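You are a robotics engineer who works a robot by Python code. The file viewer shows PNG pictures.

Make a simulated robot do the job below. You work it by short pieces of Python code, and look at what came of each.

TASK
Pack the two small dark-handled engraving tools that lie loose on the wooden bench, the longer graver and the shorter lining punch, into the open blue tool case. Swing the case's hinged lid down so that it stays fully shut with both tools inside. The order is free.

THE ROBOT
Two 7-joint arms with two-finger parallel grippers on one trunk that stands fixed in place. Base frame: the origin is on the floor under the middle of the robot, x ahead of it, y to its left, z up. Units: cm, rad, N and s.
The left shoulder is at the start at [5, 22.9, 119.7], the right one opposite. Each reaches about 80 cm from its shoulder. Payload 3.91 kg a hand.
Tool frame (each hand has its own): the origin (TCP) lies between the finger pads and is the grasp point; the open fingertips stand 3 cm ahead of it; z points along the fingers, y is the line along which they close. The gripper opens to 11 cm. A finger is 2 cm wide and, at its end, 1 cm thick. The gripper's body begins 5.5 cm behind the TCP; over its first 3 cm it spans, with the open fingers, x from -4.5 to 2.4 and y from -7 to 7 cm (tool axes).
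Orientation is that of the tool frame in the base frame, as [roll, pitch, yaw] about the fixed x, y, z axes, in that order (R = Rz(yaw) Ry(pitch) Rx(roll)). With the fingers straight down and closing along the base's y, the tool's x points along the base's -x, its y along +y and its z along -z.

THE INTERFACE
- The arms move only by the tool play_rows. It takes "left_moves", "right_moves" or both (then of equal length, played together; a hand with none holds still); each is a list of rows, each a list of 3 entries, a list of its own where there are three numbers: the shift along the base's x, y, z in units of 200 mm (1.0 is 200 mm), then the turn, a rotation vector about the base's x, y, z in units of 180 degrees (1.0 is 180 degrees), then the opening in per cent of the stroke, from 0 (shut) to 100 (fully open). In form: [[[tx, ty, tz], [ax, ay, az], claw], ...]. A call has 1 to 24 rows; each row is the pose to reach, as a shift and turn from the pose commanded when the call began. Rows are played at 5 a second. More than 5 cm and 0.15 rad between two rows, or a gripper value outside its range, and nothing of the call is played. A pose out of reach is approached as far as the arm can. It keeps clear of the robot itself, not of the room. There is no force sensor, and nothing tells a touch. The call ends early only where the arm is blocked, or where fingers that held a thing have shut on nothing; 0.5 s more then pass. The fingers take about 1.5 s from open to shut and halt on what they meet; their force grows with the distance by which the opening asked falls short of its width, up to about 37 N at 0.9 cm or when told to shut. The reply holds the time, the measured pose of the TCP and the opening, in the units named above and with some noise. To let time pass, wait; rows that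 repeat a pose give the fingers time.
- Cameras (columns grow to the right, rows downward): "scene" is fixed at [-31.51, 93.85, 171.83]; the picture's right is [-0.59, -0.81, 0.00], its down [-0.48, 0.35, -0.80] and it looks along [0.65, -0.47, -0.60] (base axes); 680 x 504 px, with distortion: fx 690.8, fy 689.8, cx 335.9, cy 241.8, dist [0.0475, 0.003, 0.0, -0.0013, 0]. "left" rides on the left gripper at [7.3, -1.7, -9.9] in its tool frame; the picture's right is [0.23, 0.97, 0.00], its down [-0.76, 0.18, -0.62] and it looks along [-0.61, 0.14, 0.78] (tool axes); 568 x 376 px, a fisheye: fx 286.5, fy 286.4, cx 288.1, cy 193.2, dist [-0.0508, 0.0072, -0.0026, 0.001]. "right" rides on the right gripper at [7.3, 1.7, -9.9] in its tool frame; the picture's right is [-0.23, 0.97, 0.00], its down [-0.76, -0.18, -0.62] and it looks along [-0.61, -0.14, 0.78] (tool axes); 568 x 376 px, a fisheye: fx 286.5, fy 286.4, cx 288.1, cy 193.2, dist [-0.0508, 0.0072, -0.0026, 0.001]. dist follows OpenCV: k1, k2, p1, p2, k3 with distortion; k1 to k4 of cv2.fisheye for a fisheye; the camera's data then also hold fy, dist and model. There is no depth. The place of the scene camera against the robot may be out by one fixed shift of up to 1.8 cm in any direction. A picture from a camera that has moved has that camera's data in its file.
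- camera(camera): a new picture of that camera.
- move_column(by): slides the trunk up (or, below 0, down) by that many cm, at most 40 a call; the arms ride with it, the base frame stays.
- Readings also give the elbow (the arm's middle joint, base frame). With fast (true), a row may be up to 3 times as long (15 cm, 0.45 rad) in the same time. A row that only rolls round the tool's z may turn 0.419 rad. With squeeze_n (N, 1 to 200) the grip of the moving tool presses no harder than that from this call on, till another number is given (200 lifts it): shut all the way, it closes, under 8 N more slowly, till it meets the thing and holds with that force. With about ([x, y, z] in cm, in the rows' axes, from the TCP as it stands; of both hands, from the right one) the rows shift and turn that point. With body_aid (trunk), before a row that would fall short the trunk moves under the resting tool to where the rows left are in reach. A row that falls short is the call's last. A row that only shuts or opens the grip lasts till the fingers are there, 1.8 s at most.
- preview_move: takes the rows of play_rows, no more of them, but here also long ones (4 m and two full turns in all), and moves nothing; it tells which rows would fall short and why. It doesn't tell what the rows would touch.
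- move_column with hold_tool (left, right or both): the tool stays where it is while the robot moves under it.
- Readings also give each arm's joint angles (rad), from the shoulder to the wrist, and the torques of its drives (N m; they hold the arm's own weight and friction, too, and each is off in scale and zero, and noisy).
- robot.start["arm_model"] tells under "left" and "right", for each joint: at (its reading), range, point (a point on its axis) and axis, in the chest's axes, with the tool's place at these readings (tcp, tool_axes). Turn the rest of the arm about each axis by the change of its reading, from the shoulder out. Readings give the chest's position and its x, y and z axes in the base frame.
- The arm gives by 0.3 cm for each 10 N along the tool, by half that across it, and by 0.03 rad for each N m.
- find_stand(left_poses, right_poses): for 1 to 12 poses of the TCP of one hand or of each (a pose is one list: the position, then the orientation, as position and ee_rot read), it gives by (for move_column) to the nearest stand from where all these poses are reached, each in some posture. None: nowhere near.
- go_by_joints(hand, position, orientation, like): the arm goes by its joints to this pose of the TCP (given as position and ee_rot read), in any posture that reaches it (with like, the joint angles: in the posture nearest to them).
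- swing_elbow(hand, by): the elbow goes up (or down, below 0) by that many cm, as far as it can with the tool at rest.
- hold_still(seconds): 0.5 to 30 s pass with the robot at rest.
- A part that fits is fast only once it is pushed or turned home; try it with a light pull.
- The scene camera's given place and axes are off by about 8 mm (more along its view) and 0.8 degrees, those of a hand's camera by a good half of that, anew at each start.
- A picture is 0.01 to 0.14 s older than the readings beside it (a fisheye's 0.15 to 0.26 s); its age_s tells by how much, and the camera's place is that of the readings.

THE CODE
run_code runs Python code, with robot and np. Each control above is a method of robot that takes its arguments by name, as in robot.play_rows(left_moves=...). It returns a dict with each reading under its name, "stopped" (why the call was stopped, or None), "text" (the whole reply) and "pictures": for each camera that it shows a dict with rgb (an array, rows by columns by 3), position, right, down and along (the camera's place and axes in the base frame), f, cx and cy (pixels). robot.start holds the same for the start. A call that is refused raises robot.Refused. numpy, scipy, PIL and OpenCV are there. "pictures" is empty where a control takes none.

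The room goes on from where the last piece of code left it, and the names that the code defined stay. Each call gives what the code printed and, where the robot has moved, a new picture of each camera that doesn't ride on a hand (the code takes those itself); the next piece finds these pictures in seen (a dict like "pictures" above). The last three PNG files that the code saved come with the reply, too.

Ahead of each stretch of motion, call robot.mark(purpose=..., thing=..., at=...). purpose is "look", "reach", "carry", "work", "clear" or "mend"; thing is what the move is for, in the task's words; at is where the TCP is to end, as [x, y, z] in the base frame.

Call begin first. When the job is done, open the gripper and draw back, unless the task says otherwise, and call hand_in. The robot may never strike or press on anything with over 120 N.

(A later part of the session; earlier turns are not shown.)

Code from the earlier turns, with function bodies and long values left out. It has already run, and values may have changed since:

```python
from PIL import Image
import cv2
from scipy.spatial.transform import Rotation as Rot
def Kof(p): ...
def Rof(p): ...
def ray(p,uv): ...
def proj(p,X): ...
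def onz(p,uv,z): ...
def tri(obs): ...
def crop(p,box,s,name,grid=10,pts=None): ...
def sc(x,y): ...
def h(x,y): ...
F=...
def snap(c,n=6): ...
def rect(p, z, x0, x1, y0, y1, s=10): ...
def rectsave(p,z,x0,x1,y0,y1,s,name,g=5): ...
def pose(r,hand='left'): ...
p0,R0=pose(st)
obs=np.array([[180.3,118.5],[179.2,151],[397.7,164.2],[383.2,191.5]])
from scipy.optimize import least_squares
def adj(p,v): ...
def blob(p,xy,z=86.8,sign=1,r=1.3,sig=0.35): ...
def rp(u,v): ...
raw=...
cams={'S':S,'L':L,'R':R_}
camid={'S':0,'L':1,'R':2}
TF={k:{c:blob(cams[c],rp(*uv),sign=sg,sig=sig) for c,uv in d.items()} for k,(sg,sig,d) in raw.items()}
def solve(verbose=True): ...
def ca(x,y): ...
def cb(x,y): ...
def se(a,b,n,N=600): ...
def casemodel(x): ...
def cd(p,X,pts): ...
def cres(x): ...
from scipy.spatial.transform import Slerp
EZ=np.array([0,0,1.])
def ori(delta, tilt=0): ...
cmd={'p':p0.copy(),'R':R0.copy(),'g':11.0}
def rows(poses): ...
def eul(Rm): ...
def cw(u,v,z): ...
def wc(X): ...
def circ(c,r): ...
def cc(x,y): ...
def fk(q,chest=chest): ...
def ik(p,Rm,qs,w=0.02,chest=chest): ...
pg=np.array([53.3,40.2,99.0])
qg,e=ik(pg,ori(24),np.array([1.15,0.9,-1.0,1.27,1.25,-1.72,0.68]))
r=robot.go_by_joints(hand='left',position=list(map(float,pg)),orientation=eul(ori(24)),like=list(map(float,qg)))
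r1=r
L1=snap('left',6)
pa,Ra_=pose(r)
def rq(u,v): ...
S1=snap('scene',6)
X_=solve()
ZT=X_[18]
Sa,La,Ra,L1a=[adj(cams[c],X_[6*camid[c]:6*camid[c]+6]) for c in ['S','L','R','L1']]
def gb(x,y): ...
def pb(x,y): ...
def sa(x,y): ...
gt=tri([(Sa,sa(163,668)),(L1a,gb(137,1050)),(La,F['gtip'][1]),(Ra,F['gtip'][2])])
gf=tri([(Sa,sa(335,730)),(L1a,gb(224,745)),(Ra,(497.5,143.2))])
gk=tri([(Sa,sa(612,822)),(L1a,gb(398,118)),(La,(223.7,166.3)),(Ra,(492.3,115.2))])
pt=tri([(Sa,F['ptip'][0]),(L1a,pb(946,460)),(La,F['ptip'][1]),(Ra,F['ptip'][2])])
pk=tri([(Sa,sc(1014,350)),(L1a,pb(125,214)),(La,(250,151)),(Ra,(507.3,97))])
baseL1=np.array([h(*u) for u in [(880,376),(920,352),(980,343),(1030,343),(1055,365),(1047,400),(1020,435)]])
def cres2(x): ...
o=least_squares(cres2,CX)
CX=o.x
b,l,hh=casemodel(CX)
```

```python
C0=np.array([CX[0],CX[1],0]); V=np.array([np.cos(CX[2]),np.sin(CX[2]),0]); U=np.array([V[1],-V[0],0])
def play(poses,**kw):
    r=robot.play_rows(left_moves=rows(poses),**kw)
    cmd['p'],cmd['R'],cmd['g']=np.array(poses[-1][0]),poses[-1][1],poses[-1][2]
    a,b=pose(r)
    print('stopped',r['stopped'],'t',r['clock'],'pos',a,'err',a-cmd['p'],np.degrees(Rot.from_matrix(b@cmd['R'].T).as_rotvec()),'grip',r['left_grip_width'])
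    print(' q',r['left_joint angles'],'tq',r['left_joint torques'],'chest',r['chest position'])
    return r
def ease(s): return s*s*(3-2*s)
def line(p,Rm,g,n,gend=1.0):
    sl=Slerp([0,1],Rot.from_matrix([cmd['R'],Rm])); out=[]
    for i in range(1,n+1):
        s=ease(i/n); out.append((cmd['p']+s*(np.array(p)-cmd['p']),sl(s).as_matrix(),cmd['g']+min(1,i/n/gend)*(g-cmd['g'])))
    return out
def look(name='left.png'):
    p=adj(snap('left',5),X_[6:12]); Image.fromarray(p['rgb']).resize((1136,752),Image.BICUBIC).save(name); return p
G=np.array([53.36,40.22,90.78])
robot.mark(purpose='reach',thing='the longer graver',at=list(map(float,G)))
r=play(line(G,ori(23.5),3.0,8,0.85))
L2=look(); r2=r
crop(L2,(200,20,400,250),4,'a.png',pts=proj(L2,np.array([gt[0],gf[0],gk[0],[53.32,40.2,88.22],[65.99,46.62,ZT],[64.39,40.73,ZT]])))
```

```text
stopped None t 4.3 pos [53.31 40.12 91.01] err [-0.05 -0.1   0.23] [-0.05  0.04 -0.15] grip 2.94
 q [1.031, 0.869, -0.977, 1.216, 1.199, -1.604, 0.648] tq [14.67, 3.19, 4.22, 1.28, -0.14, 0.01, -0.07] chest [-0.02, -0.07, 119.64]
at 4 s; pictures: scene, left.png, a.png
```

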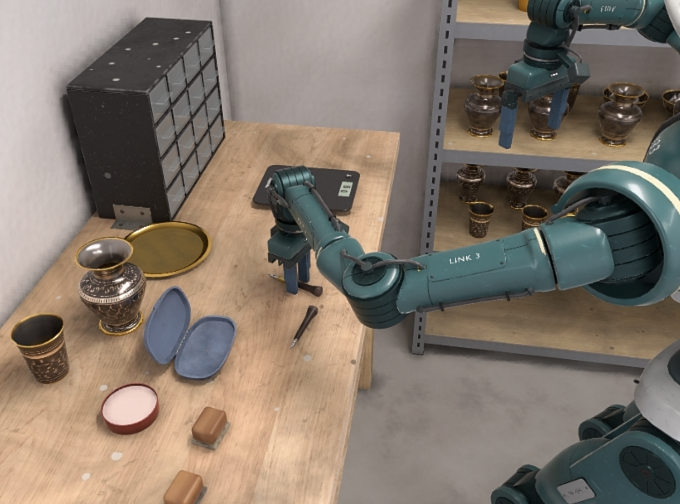

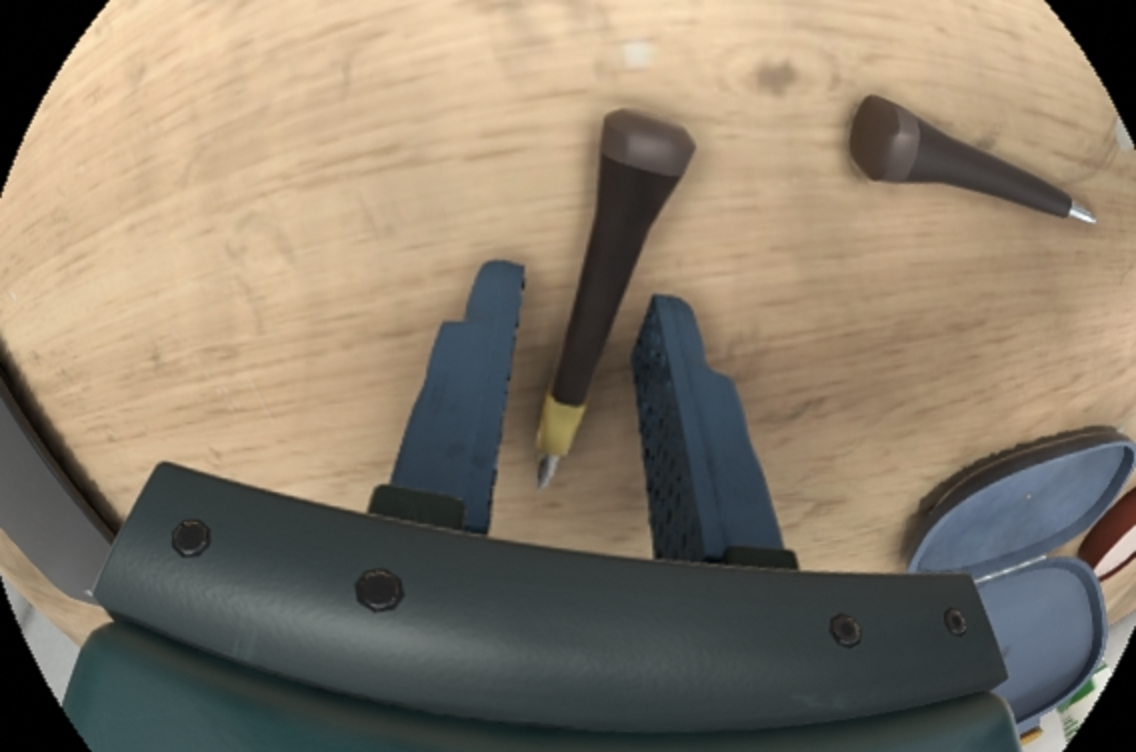

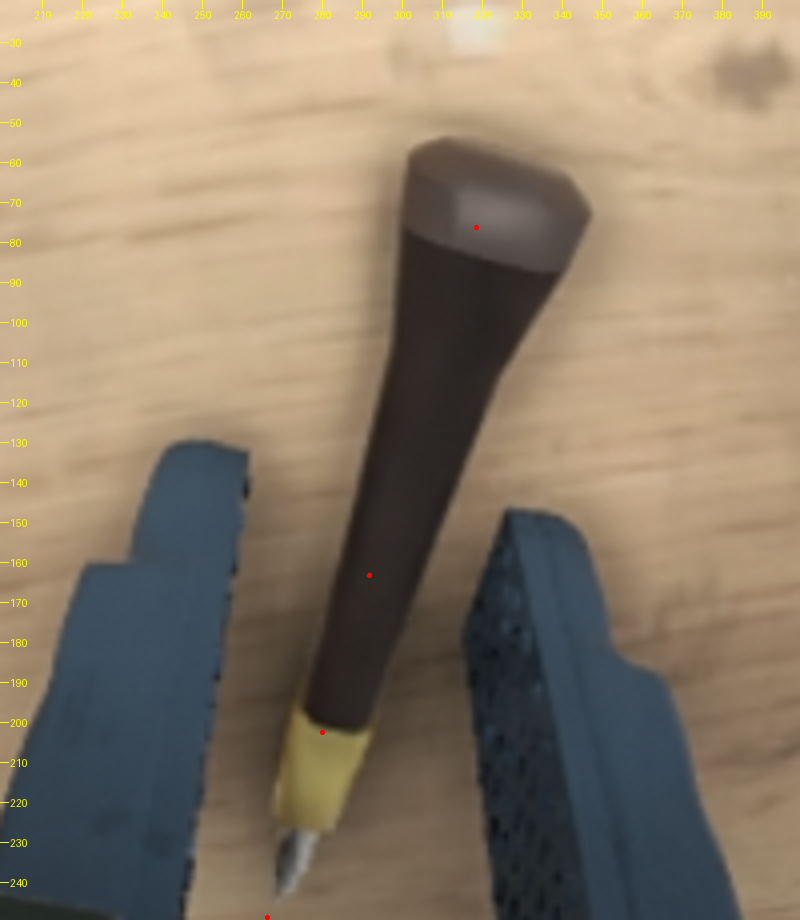

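```python
pa2,Ra2=pose(r2)
print('cam in tool',(L2['position']-pa2)@Ra2,(L1a['position']-pa)@Ra_,(La['position']-p0)@R0)
print('fk',fk(np.array(r2['left_joint angles']))[0],fk(np.array(r1['left_joint angles']))[0])
o2=np.array([[261.6,132.4],[325.8,146.4],[315.3,178]])
print((onz(La,o2,p0[2]-3)-p0)@R0,(onz(La,obs,p0[2]-3)-p0)@R0)
def matches(pA,pB,z,pts,half=1.5,s=20,sr=0.8):
    out=[]
    for x,y in pts:
        def prep(p,hf):
            g=rect(p,z,x-hf-1,x+hf+1,y-hf-1,y+hf+1,s).astype(np.float32).mean(2)
            g=cv2.GaussianBlur(g,(0,0),1.2)-cv2.GaussianBlur(g,(0,0),7); return g[s:s+int(2*hf*s),s:s+int(2*hf*s)]
        m=cv2.matchTemplate(prep(pB,half+sr),prep(pA,half),cv2.TM_CCOEFF_NORMED)
        i,j=np.unravel_index(m.argmax(),m.shape)
        out.append((x,y,sr-i/s,sr-j/s,m.max()))
    return np.array(out)
pts=[(47,36),(50,34),(53,33),(56,32),(60,33),(64,35),(49,43),(51,45),(54,48),(50,49),(46,48),(46,52),(58,50),(62,52),(54,52),(52,29),(58,27)]
print(matches(L1a,L2,ZT,pts))
a=rectsave(L1a,ZT,42,68,26,56,20,None,g=2);b=rectsave(L2,ZT,42,68,26,56,20,None,g=2)
Image.fromarray(np.hstack([a,b])).save('a.png')
S2=adj(snap('scene',6),X_[:6])
crop(S2,(255,240,335,310),11,'b.png',pts=proj(S2,pa2+np.array([[1,1.5,3],[1,2.5,3],[-1,2.5,3]])@Ra2.T))
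```

```text
cam in tool [ 7.13 -1.81 -8.63] [ 6.94 -1.75 -8.75] [ 7.05 -1.76 -8.77]
fk [53.36 40.19 90.81] [53.33 40.29 98.97]
[[ 0.94 -1.57  3.  ]
 [ 0.92  1.52  3.  ]
 [-0.98  1.57  3.  ]] [[ 0.93 -5.52  3.01]
 [-0.91 -5.51  3.01]
 [ 0.94  5.52  2.99]
 [-0.94  5.51  2.99]]
[[47.   36.   -0.15  0.05  0.99]
 [50.   34.   -0.3   0.15  0.95]
 [53.   33.   -0.4   0.    0.98]
 [56.   32.   -0.4   0.    0.99]
 [60.   33.    0.7   0.35  0.2 ]
 [64.   35.   -0.1   0.6   0.15]
 [49.   43.   -0.35 -0.05  0.97]
 [51.   45.   -0.35 -0.05  0.94]
 [54.   48.   -0.35 -0.1   0.32]
 [50.   49.   -0.35 -0.1   0.97]
 [46.   48.   -0.3  -0.1   0.97]
 [46.   52.   -0.25 -0.15  0.97]
 [58.   50.    0.1   0.35  0.17]
 [62.   52.    0.5   0.45  0.13]
 [54.   52.   -0.35 -0.15  0.25]
 [52.   29.   -0.8   0.35  0.8 ]
 [58.   27.   -0.4   0.    0.99]]
at 4 s; pictures: a.png, b.png
```

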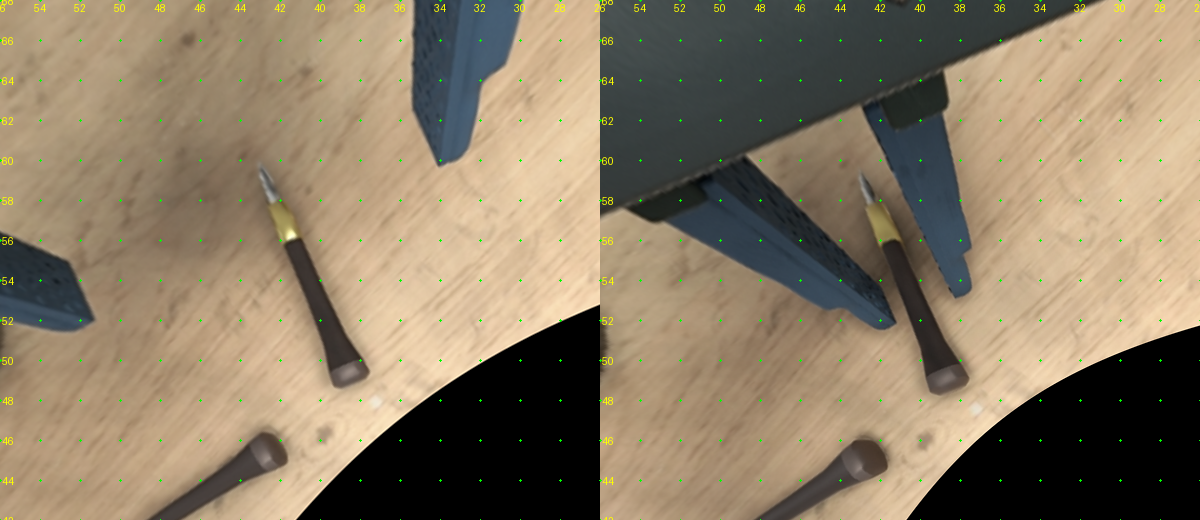

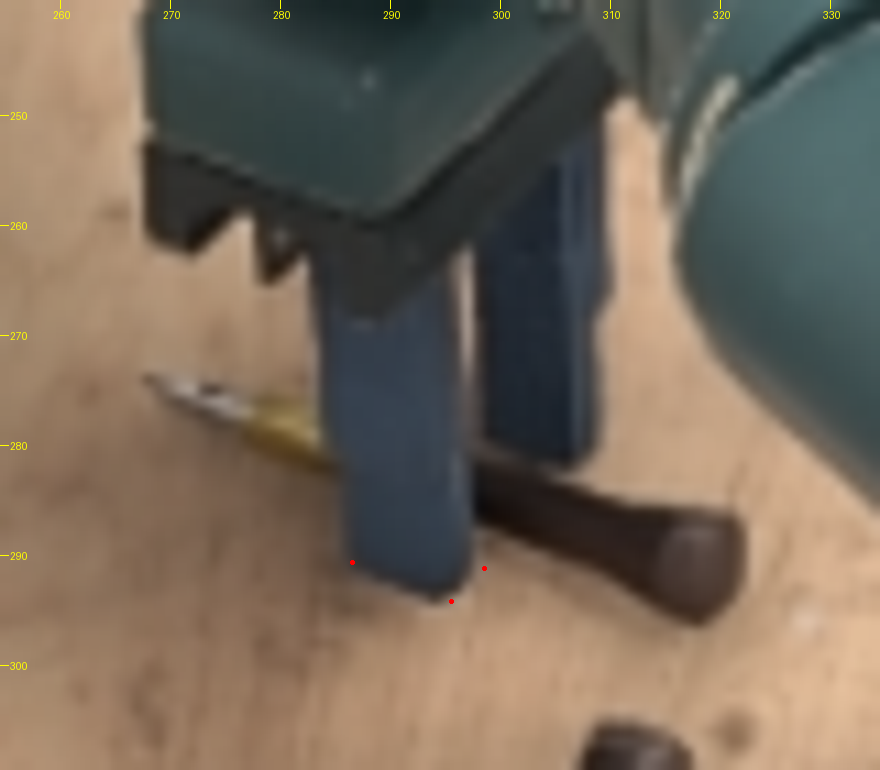

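```python
CT=(La['position']-p0)@R0; CR=R0.T@Rof(La)
def camat(p,pos,Rm):
    q=dict(p); q['position']=pos+Rm@CT; q['right'],q['down'],q['along']=(Rm@CR).T; return q
def tcpof(p):
    Rm=Rof(p)@CR.T; return p['position']-Rm@CT,Rm
def pnp(pA,pB,pts,thr=0.85):
    m=matches(pA,pB,ZT,pts,half=1.2,s=30); m=m[m[:,4]>thr]
    Xw=np.c_[m[:,:2],np.full(len(m),ZT)]; u=proj(pB,Xw+np.c_[m[:,2:4],np.zeros(len(m))])
    ok=(u[:,0]>20)&(u[:,0]<548)&(u[:,1]>15); Xw,u=Xw[ok],u[ok]
    o=least_squares(lambda v:np.r_[(proj(adj(pB,v),Xw)-u).ravel()/.5,v[3:]/.004],np.zeros(6),loss='soft_l1',x_scale=[1,1,1,.05,.05,.05])
    print(len(Xw),'pts',o.x[:3],np.degrees(o.x[3:]),np.median(np.abs(o.fun)))
    return adj(pB,o.x)
grid=[(x,y) for x in np.arange(38,66,2.) for y in np.arange(22,58,2.)]
L2b=pnp(L1a,L2,grid); t,Rm=tcpof(L2b); print(t,np.degrees(Rot.from_matrix(Rm@cmd['R'].T).as_rotvec()), 'ref',tcpof(L1a)[0])
print('graver in tool',(np.array([gk[0],gf[0],gt[0]])-t)@Rm)
```

```text
81 pts [-0.26  0.24  0.12] [-0.05  0.27 -0.04] 0.2926534831094614
[53.56 40.01 90.91] [ 0.    0.31 -0.03] ref [53.33 40.18 98.88]
graver in tool [[ 4.62  0.26  2.45]
 [-2.49  0.25  2.79]
 [-6.75  0.26  3.03]]
at 4 s; pictures: none, as the robot has not moved
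```

```python
G2=G+ori(23.5)@np.array([0,0.2,0.15])
robot.mark(purpose='reach',thing='the longer graver',at=list(map(float,G2)))
r=play([(G2,ori(23.5),2.2),(G2,ori(23.5),0)],squeeze_n=18)
L3=look(); r3=r
L3b=pnp(L1a,L3,grid); t3,Rm3=tcpof(L3b); print(t3,fk(np.array(r['left_joint angles']))[0])
gT=(np.array([gk[0],gf[0],gt[0]])-t3)@Rm3; print(gT)
crop(L3b,(200,20,400,250),4,'a.png',pts=proj(L3b,np.array([gt[0],gf[0],gk[0]])))
```

```text
stopped None t 5.6 pos [53.36 40.43 91.09] err [0.08 0.03 0.46] [ 0.12 -0.2  -0.09] grip 0.95
 q [1.028, 0.874, -0.976, 1.222, 1.197, -1.599, 0.648] tq [12.46, 2.97, 3.35, 1.34, -0.01, 0.08, -0.01] chest [-0.03, -0.07, 119.64]
85 pts [-0.35  0.08  0.12] [-0.06  0.16  0.03] 0.251129844601337
[53.5  40.22 90.81] [53.32 40.32 90.81]
[[ 4.66  0.06  2.32]
 [-2.45  0.03  2.71]
 [-6.71  0.04  2.97]]
at 6 s; pictures: scene, left.png, a.png
```

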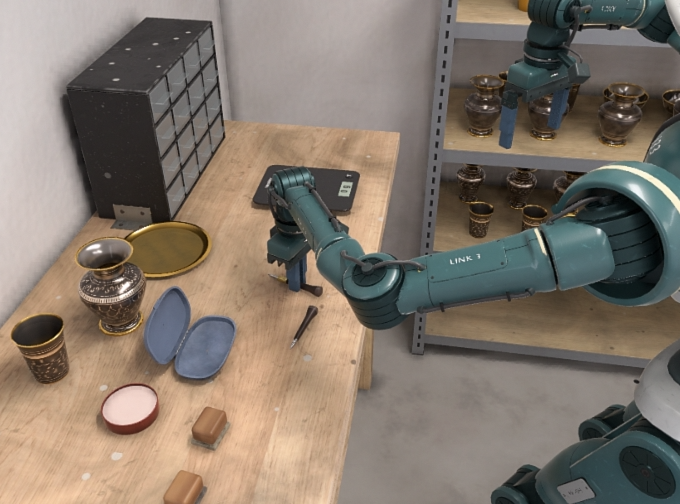

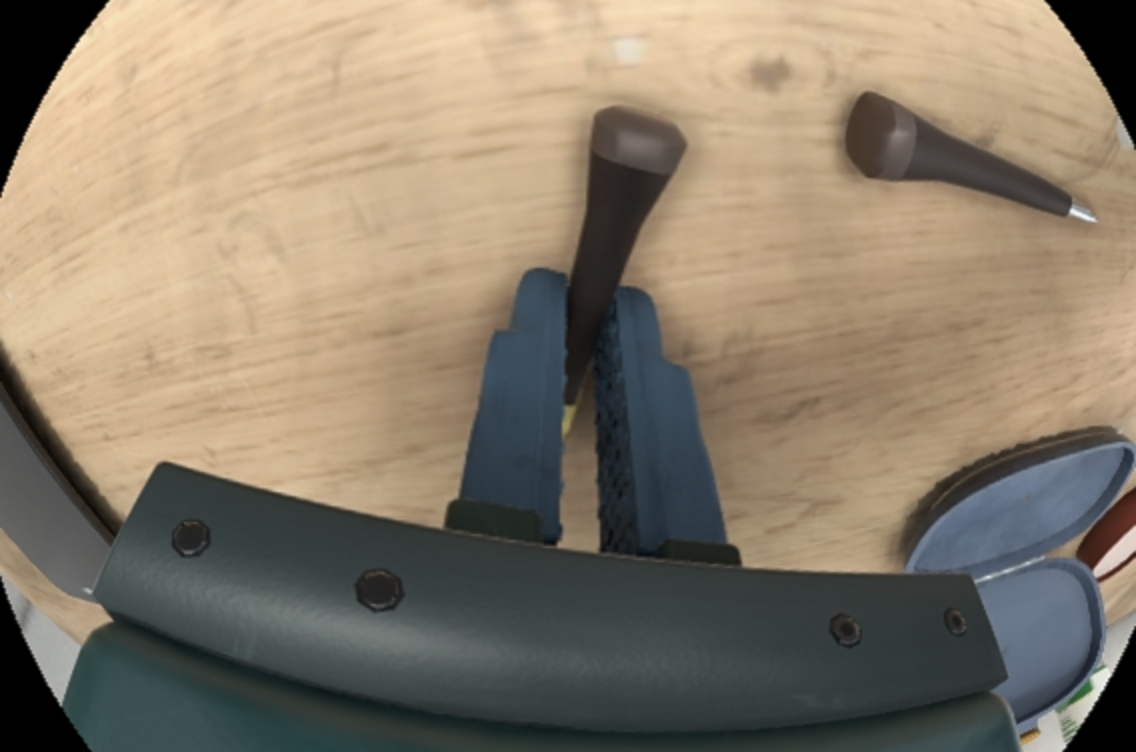

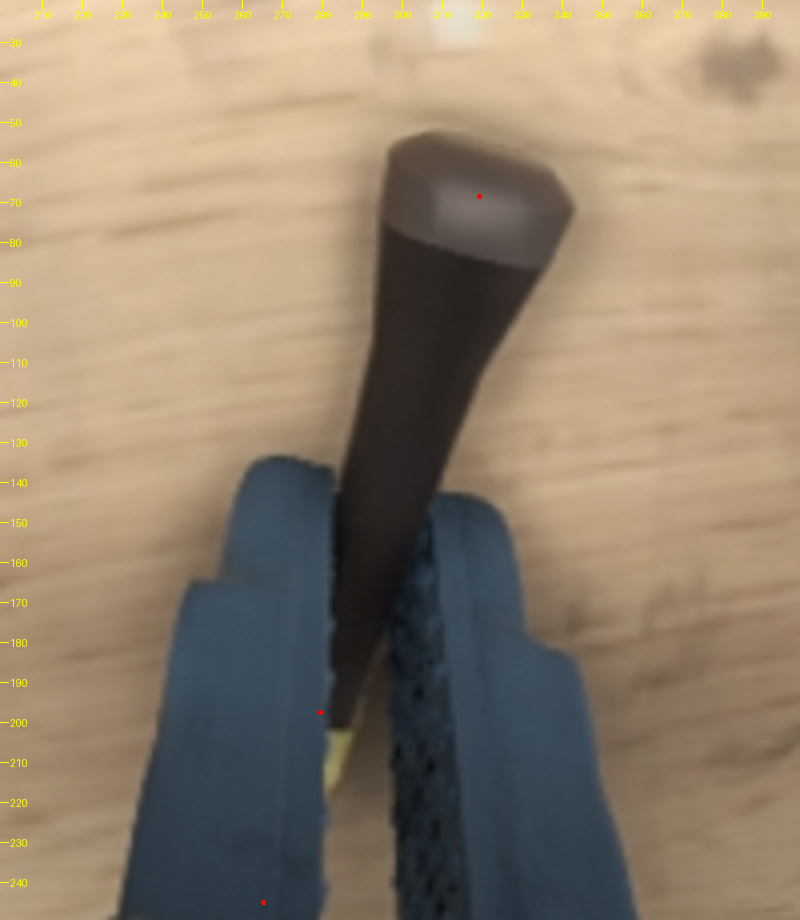

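```python
from math import comb
def bez(ctrl,Rm,g,n,rwin=(0.1,0.95),gwin=(0.2,0.8)):
    c=np.array([cmd['p']]+[np.array(x,float) for x in ctrl]); k=len(c)-1
    sl=Slerp([0,1],Rot.from_matrix([cmd['R'],Rm])); out=[]
    for i in range(1,n+1):
        t=i/n; s=0.5*t+0.5*ease(t)
        p=sum(comb(k,j)*s**j*(1-s)**(k-j)*c[j] for j in range(k+1))
        w=np.clip((t-rwin[0])/(rwin[1]-rwin[0]),0,1); w=.4*w+.6*ease(w)
        gg=np.clip((t-gwin[0])/(gwin[1]-gwin[0]),0,1)
        out.append((p,sl(min(1,w)).as_matrix(),cmd['g']+gg*(g-cmd['g'])))
    return out
def steps(ps):
    pp=[(cmd['p'],cmd['R'],0)]+ps
    return max(np.linalg.norm(a[0]-b[0]) for a,b in zip(pp,pp[1:])),max(Rot.from_matrix(a[1]@b[1].T).magnitude() for a,b in zip(pp,pp[1:]))
RP=ori(-45,7); A1=cw(-0.8,0.9,93.8)
ps=bez([cmd['p']+8*EZ,cmd['p']+8*EZ,A1+4*EZ-1.5*V,A1],RP,0,18,rwin=(0.12,0.92))
print(steps(ps)); 
for p,Rm,g in ps:
    body=wc(p+np.array([[x,y,-5.5] for x in(-4.5,2.4) for y in(-6,6)])@Rm.T); print(wc(p),body[body[:,1].argmax()])
print(robot.preview_move(left_moves=rows(ps))['text'])
```

```text
(np.float64(2.7116997073632976), 0.10827622587963757)
[ 18.76 -11.52  91.61] [14.82 -5.14 97.11]
[ 18.73 -11.51  92.71] [14.8  -5.12 98.21]
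[ 18.64 -11.46  93.83] [14.94 -4.95 99.36]
[ 18.4  -11.32  94.89] [ 15.11  -4.65 100.47]
[ 17.94 -11.06  95.82] [ 15.17  -4.2  101.45]
[ 17.18 -10.63  96.57] [ 15.04  -3.6  102.27]
[16.05 -9.98 97.12] [ 14.62  -2.83 102.9 ]
[14.53 -9.11 97.47] [ 13.88  -1.9  103.32]
[12.65 -8.02 97.62] [ 12.8   -0.84 103.54]
[10.49 -6.75 97.58] [ 11.45   0.31 103.56]
[ 8.18 -5.37 97.38] [  9.92   1.49 103.42]
[ 5.89 -3.97 97.04] [  8.34   2.63 103.13]
[ 3.77 -2.63 96.59] [  6.86   3.65 102.71]
[ 1.99 -1.46 96.05] [  5.62   4.5  102.2 ]
[ 0.64 -0.51 95.46] [  4.7    5.14 101.64]
[-0.24  0.2  94.87] [  4.14   5.59 101.05]
[-0.68  0.65 94.3 ] [  3.82   5.94 100.49]
[-0.8  0.9 93.8] [ 3.7   6.19 99.99]
every row is in reach
at 6 s; pictures: scene
```

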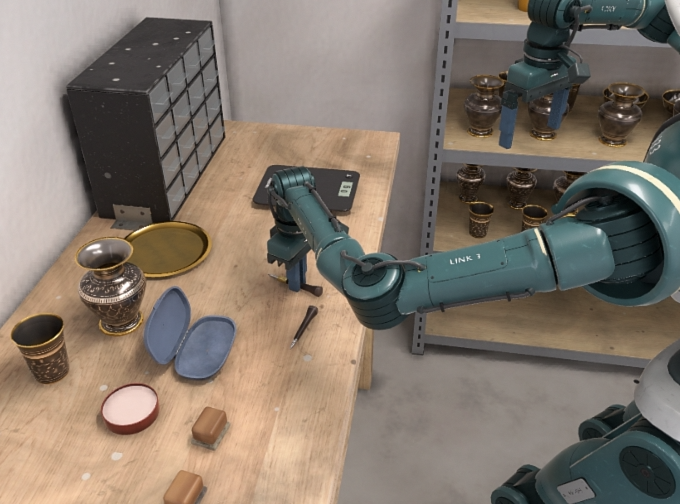

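```python
robot.mark(purpose='carry',thing='the longer graver',at=list(map(float,A1)))
r=play(ps); r4=r
L4=look(); t4,Rm4=pose(r)
b,l,hh=casemodel(CX)
crop(L4,(150,0,568,300),3,'a.png',pts=proj(L4,np.r_[b[::10],l[::10]]))
S4=adj(snap('scene',4),X_[:6]); crop(S4,(110,240,330,400),5,'b.png')
```

```text
stopped None t 9.5 pos [48.25 62.82 93.69] err [ 0.01 -0.2  -0.11] [-0.15 -0.02 -0.07] grip 0.94
 q [1.066, 1.119, -0.944, 0.866, 1.251, -1.449, -1.103] tq [13.37, 5.83, 4.23, 1.65, -0.11, 0.15, 0.09] chest [0.04, -0.02, 119.64]
at 10 s; pictures: scene, left.png, a.png, b.png
```

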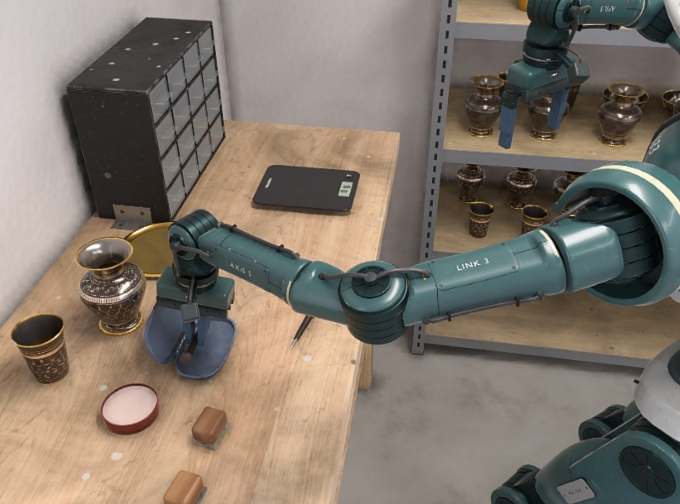

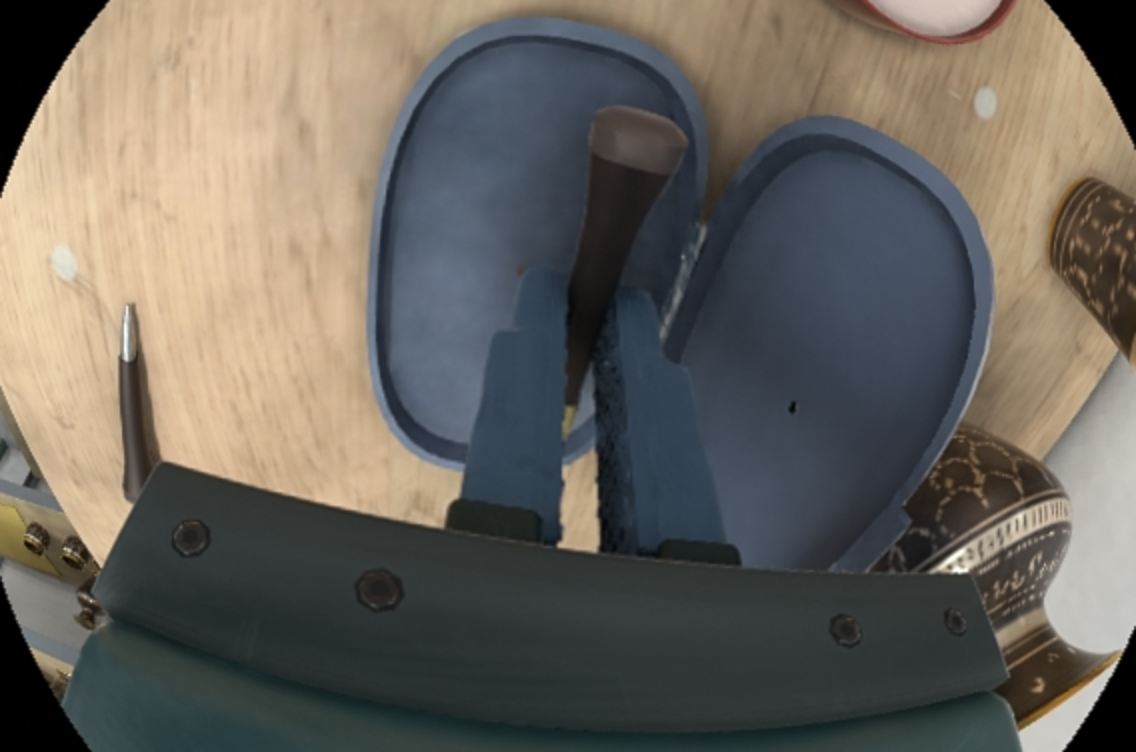

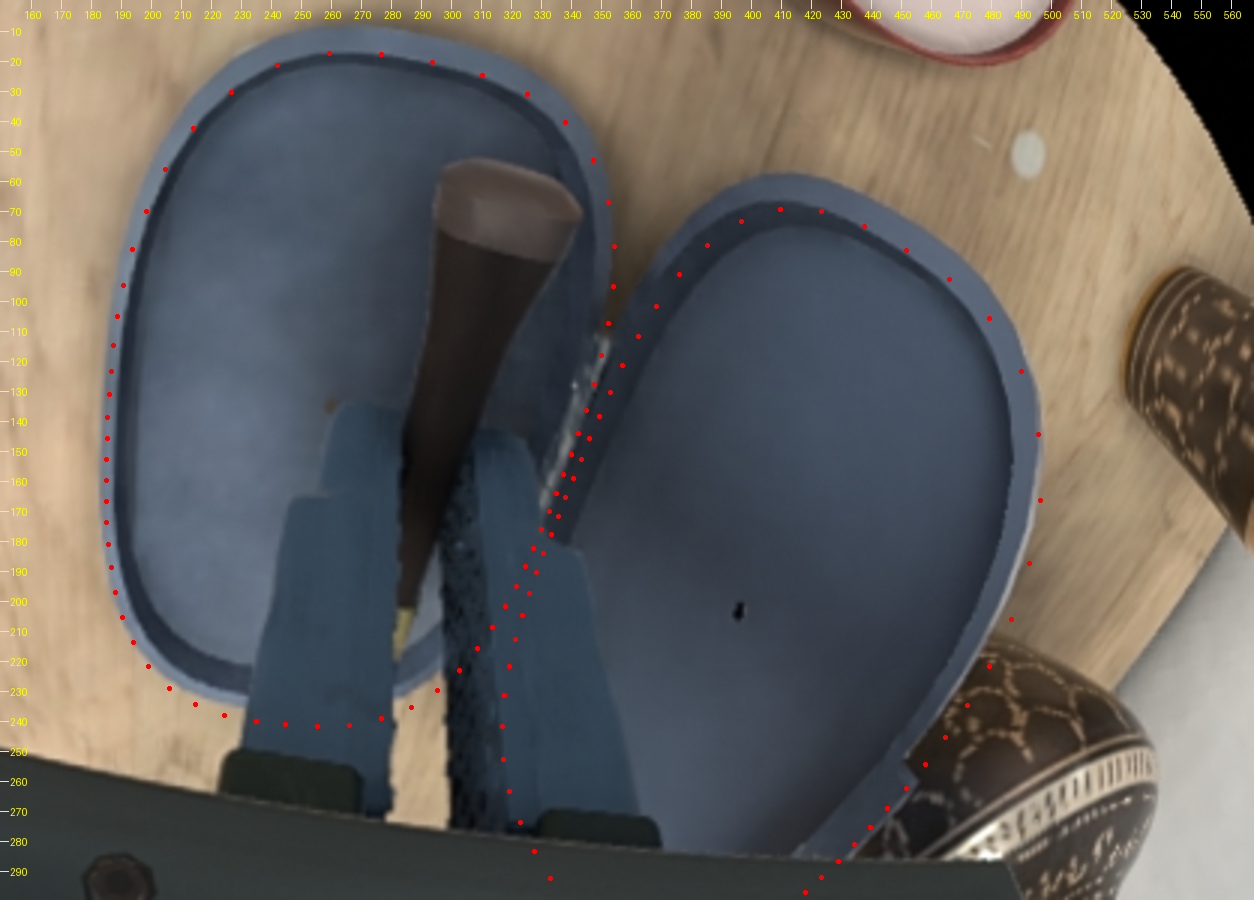

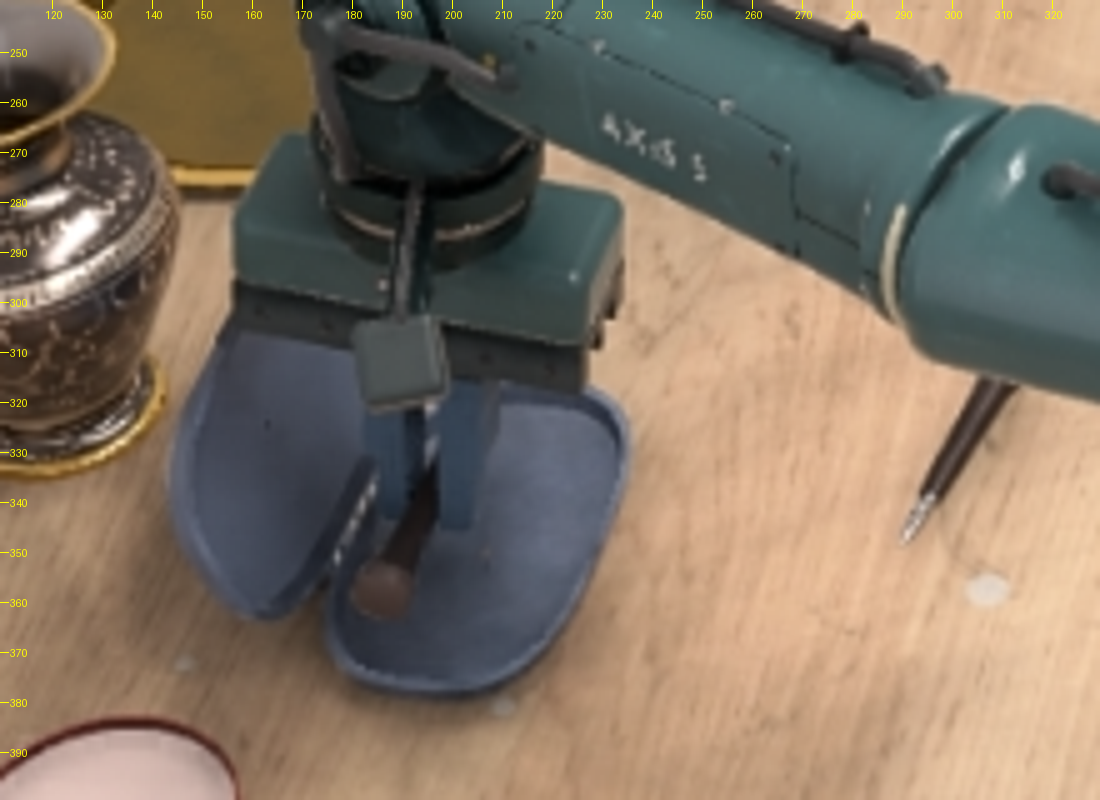

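```python
def c4(x,y): return np.array([150+x/3-.5,y/3-.5])
b4=np.array([c4(*u) for u in [(340,39),(450,52),(540,92),(595,170),(603,260),(260,57),(195,110),(150,200),(122,310),(108,420),(107,540),(122,620),(170,675),(235,699),(420,677)]])
l4=np.array([c4(*u) for u in [(780,186),(860,207),(950,262),(1010,345),(1028,450),(1005,570),(955,680),(915,745),(715,213),(665,275)]])
def fitcase(p,bb,ll,extra=None):
    b,l,hh=casemodel(CX)
    def f(v):
        q=adj(p,v); return np.r_[cd(q,b,bb),cd(q,l,ll) if len(ll) else [],v[3:]/.005]
    o=least_squares(f,np.zeros(6),x_scale=[1,1,1,.05,.05,.05]); print(o.x[:3],np.degrees(o.x[3:]),o.fun)
    return adj(p,o.x)
L4b=fitcase(L4,b4,l4); t,Rm=tcpof(L4b); print('tcp',wc(t),'cmd',wc(cmd['p']),np.degrees(Rot.from_matrix(Rm@cmd['R'].T).as_rotvec()))
print('graver',wc(t+gT@Rm.T))
print('inner rim',wc(onz(L4b,np.array([c4(350,53),c4(120,440),c4(240,695),c4(415,675),c4(520,95)]),CX[6])))
print('floor edge',wc(onz(L4b,np.array([c4(350,65),c4(137,440),c4(245,665),c4(425,635),c4(515,107)]),87.88)))
print('spots',wc(onz(L4b,h(64,263),ZT)),wc([37.12,49.04,ZT]),wc(onz(L4b,c4(330,406),87.88)))
print(tri([(Sa,sc(486,553)),(La,(363.7,186.5)),(L4b,c4(330,406)),(L1a,h(954,393)),(L3b,h(1027,497))]))
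sp=tri([(Sa,ca(301,447)),(L4b,c4(739,611)),(L1a,(474,270))]);print(sp,wc(sp[0]))
```

```text
[ 0.02  0.45 -0.13] [ 0.2   0.2  -0.06] [-0.45  0.15 -0.51 -0.63 -1.31  0.38  0.36 -1.58 -1.7  -0.34  0.58  2.3
  0.58 -0.7  -1.57 -0.79 -0.27 -0.8  -0.36  0.22  0.76  0.17 -1.1   0.01
  2.12  0.69  0.71 -0.2 ]
tcp [-0.76  0.84 93.86] cmd [-0.8  0.9 93.8] [-0.14  0.08 -0.02]
graver [[-5.41  1.17 91.56]
 [ 1.7   1.19 91.18]
 [ 5.96  1.23 90.92]]
inner rim [[-6.85 -1.17 89.16]
 [ 0.47 -3.9  89.16]
 [ 6.89 -1.01 89.16]
 [ 5.72  2.85 89.16]
 [-6.77  1.5  89.16]]
floor edge [[-6.55 -1.04 87.88]
 [ 1.23 -3.74 87.88]
 [ 7.21 -0.9  87.88]
 [ 5.65  3.22 87.88]
 [-6.43  1.81 87.88]]
spots [  1.15 -16.93  87.57] [  1.23 -16.85  87.57] [-0.04 -0.07 87.88]
(array([48.14, 61.81, 87.92]), [array([0.3, 0.1]), array([0.3, 0.1]), array([0.8, 0.9]), array([-0.1, -0.4]), array([0.1, 0. ])])
(array([53.11, 66.71, 92.77]), [array([-0.1,  0.2]), array([0.9, 1.8]), array([ 0.1, -0.7])]) [ 0.03  6.95 92.77]
at 10 s; pictures: none, as the robot has not moved
```

```python
B1=cw(-0.8,1.15,91.35)
robot.mark(purpose='carry',thing='the longer graver',at=list(map(float,B1)))
r=play(line(B1,RP,0,5))
robot.mark(purpose='clear',thing='the longer graver',at=list(map(float,B1)))
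r=play([(B1,RP,1.9)])
L5=look()
S5=adj(snap('scene',4),X_[:6]); crop(S5,(110,240,330,400),5,'b.png')
```

```text
stopped None t 10.8 pos [48.33 63.13 91.75] err [-0.09 -0.07  0.4 ] [-0.23 -0.34  0.1 ] grip 0.95
 q [1.075, 1.098, -1.012, 0.806, 1.29, -1.386, -1.122] tq [11.27, 4.23, 2.96, 0.38, -0.24, 0.38, -0.05] chest [-0.06, -0.09, 119.62]
stopped None t 11.5 pos [48.47 63.12 91.6 ] err [ 0.05 -0.08  0.25] [ 0.06 -0.06  0.1 ] grip 1.83
 q [1.077, 1.094, -1.016, 0.803, 1.283, -1.386, -1.121] tq [11.01, 3.72, 2.89, 0.75, -0.07, 0.05, -0.03] chest [-0.03, -0.05, 119.61]
at 12 s; pictures: scene, left.png, b.png
```

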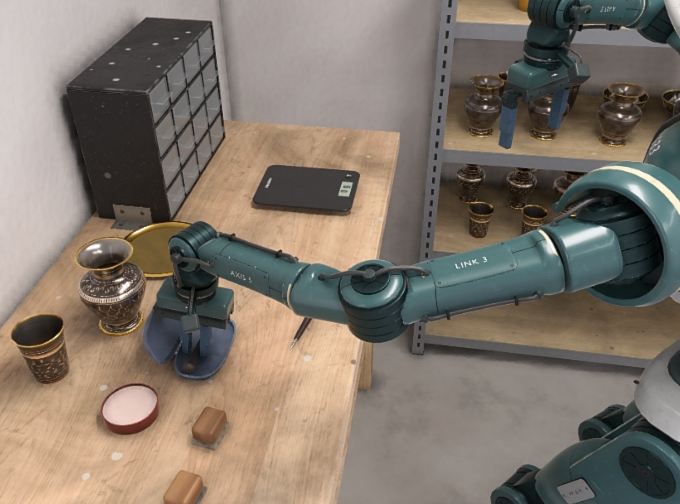

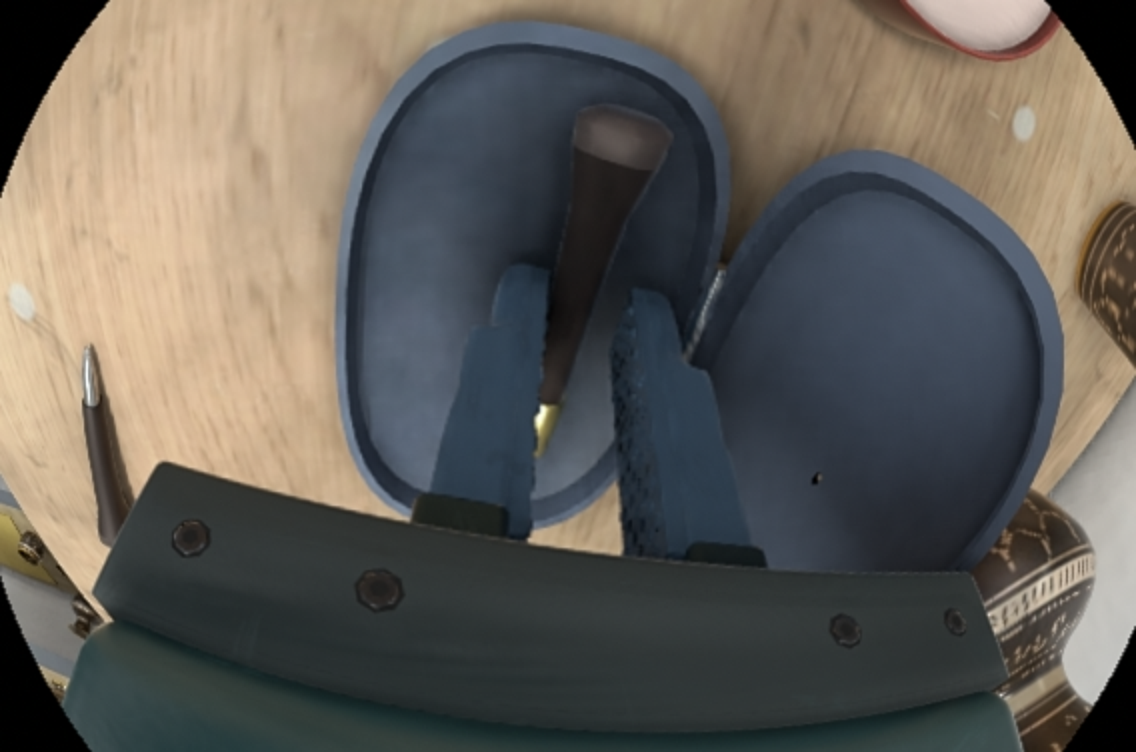

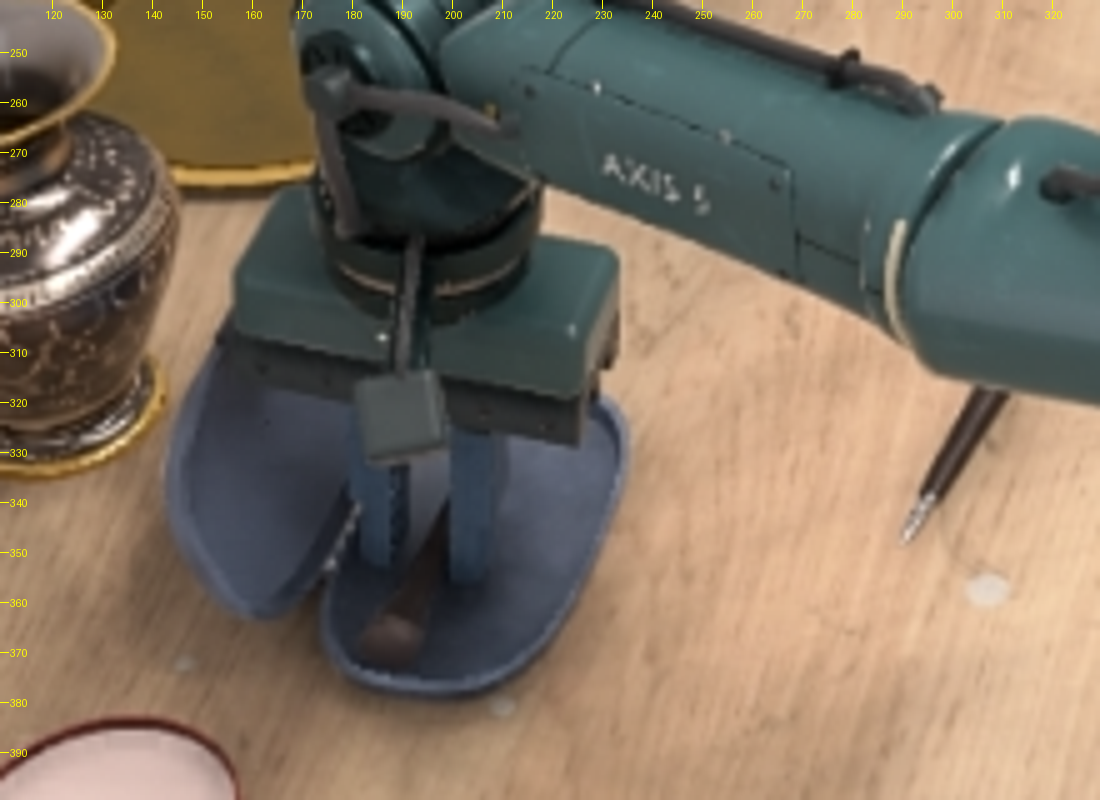

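```python
PG=np.array([43.43,45.62,91.08]); RG=ori(-57.5)
up=-RP[:,2]
ps=bez([cmd['p']+6*up,cmd['p']+7*up,PG+7*EZ,PG+5*EZ,PG],RG,3.2,18,rwin=(0.2,0.8),gwin=(0.3,0.7))
print(steps(ps)); print(np.array([wc(p[0]) for p in ps]))
robot.mark(purpose='reach',thing='the shorter lining punch',at=list(map(float,PG)))
r=play(ps); r6=r
L6=look()
S6=adj(snap('scene',4),X_[:6]); crop(S6,(110,240,330,400),5,'b.png')
L6b=pnp(L1a,L6,[(x,y) for x in np.arange(34,56,2.) for y in np.arange(36,60,2.)]); t,Rm=tcpof(L6b); print(t,(np.array([pk[0],pt[0]])-t)@Rm)
```

```text
(np.float64(2.2767963772800783), 0.029845714739331633)
[[ -0.8    1.03  92.26]
 [ -0.77   0.86  93.27]
 [ -0.67   0.57  94.28]
 [ -0.44   0.07  95.21]
 [ -0.03  -0.74  96.01]
 [  0.61  -1.9   96.63]
 [  1.47  -3.43  97.06]
 [  2.51  -5.24  97.28]
 [  3.65  -7.21  97.29]
 [  4.8   -9.17  97.09]
 [  5.84 -10.94  96.7 ]
 [  6.7  -12.41  96.14]
 [  7.34 -13.49  95.42]
 [  7.75 -14.2   94.59]
 [  7.98 -14.59  93.68]
 [  8.08 -14.75  92.74]
 [  8.11 -14.8   91.86]
 [  8.11 -14.8   91.08]]
stopped None t 15.6 pos [43.42 45.5  91.  ] err [-0.01 -0.12 -0.08] [ 0.03 -0.16  0.11] grip 3.25
 q [0.915, 1.267, -1.056, 1.585, 1.384, -1.456, -0.723] tq [10.87, 5.16, 5.45, 0.85, -0.13, 0.01, 0.09] chest [0.01, -0.03, 119.68]
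34 pts [ 0.24  0.84 -0.58] [ 2.5  -2.15  0.04] 3.7193616561876865
[43.21 45.65 91.61] [[-4.43  0.4   3.06]
 [ 5.2   0.18  3.93]]
at 16 s; pictures: scene, left.png, b.png
```

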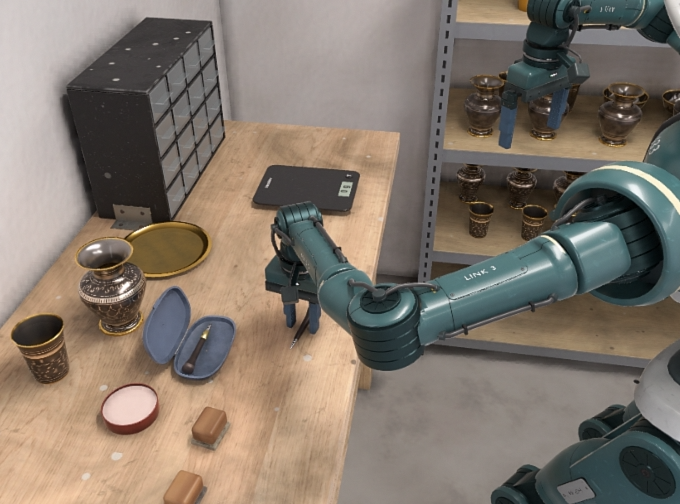

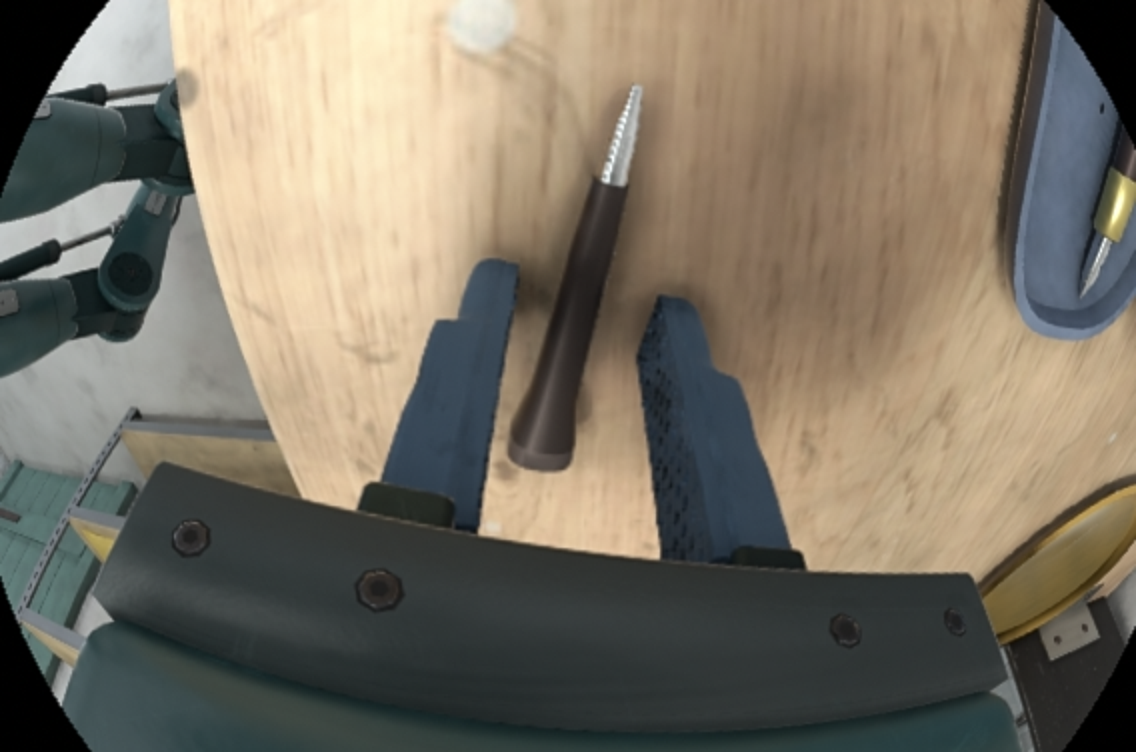

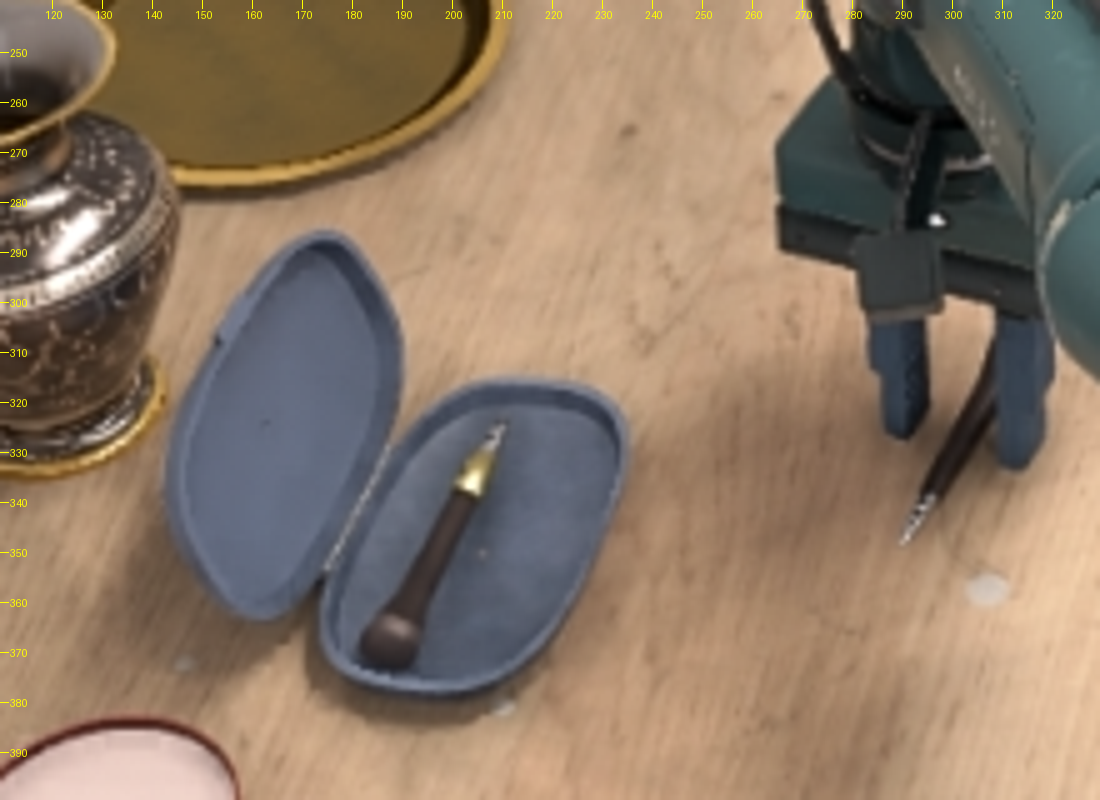

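```python
r=play([(PG,RG,0)],squeeze_n=18)
L7=look()
print('graver',wc(onz(S6,sc(391,638),88.8)),wc(onz(S6,sc(467,492),88.4)),wc(onz(S6,sc(504,420),88.15)))
a=Sa['rgb'][280:385,140:240].astype(np.float32).mean(2); b_=S6['rgb'][280:385,140:240].astype(np.float32).mean(2)
b,l,hh=casemodel(CX)
crop(S6,(130,275,250,390),9,'a.png',pts=proj(S6,np.r_[b[::10],l[::10]]))
L7c=camat(L7,PG,RG)
print((onz(L7c,h(637,86),87.87+.1)-PG)@RG,(onz(L7c,h(541,446),88.45+.1)-PG)@RG)
```

```text
stopped None t 17.0 pos [43.43 45.49 90.99] err [ 0.   -0.13 -0.09] [ 0.03 -0.16  0.11] grip 1.14
 q [0.915, 1.267, -1.056, 1.587, 1.384, -1.456, -0.723] tq [11.49, 5.44, 5.39, 0.9, -0.08, -0.08, 0.04] chest [0.02, -0.03, 119.68]
graver [-4.99  1.49 88.8 ] [ 2.23  1.37 88.4 ] [ 6.12  1.34 88.15]
[ 5.6  -0.18  3.11] [-4.2  -0.13  2.53]
at 17 s; pictures: scene, left.png, a.png
```

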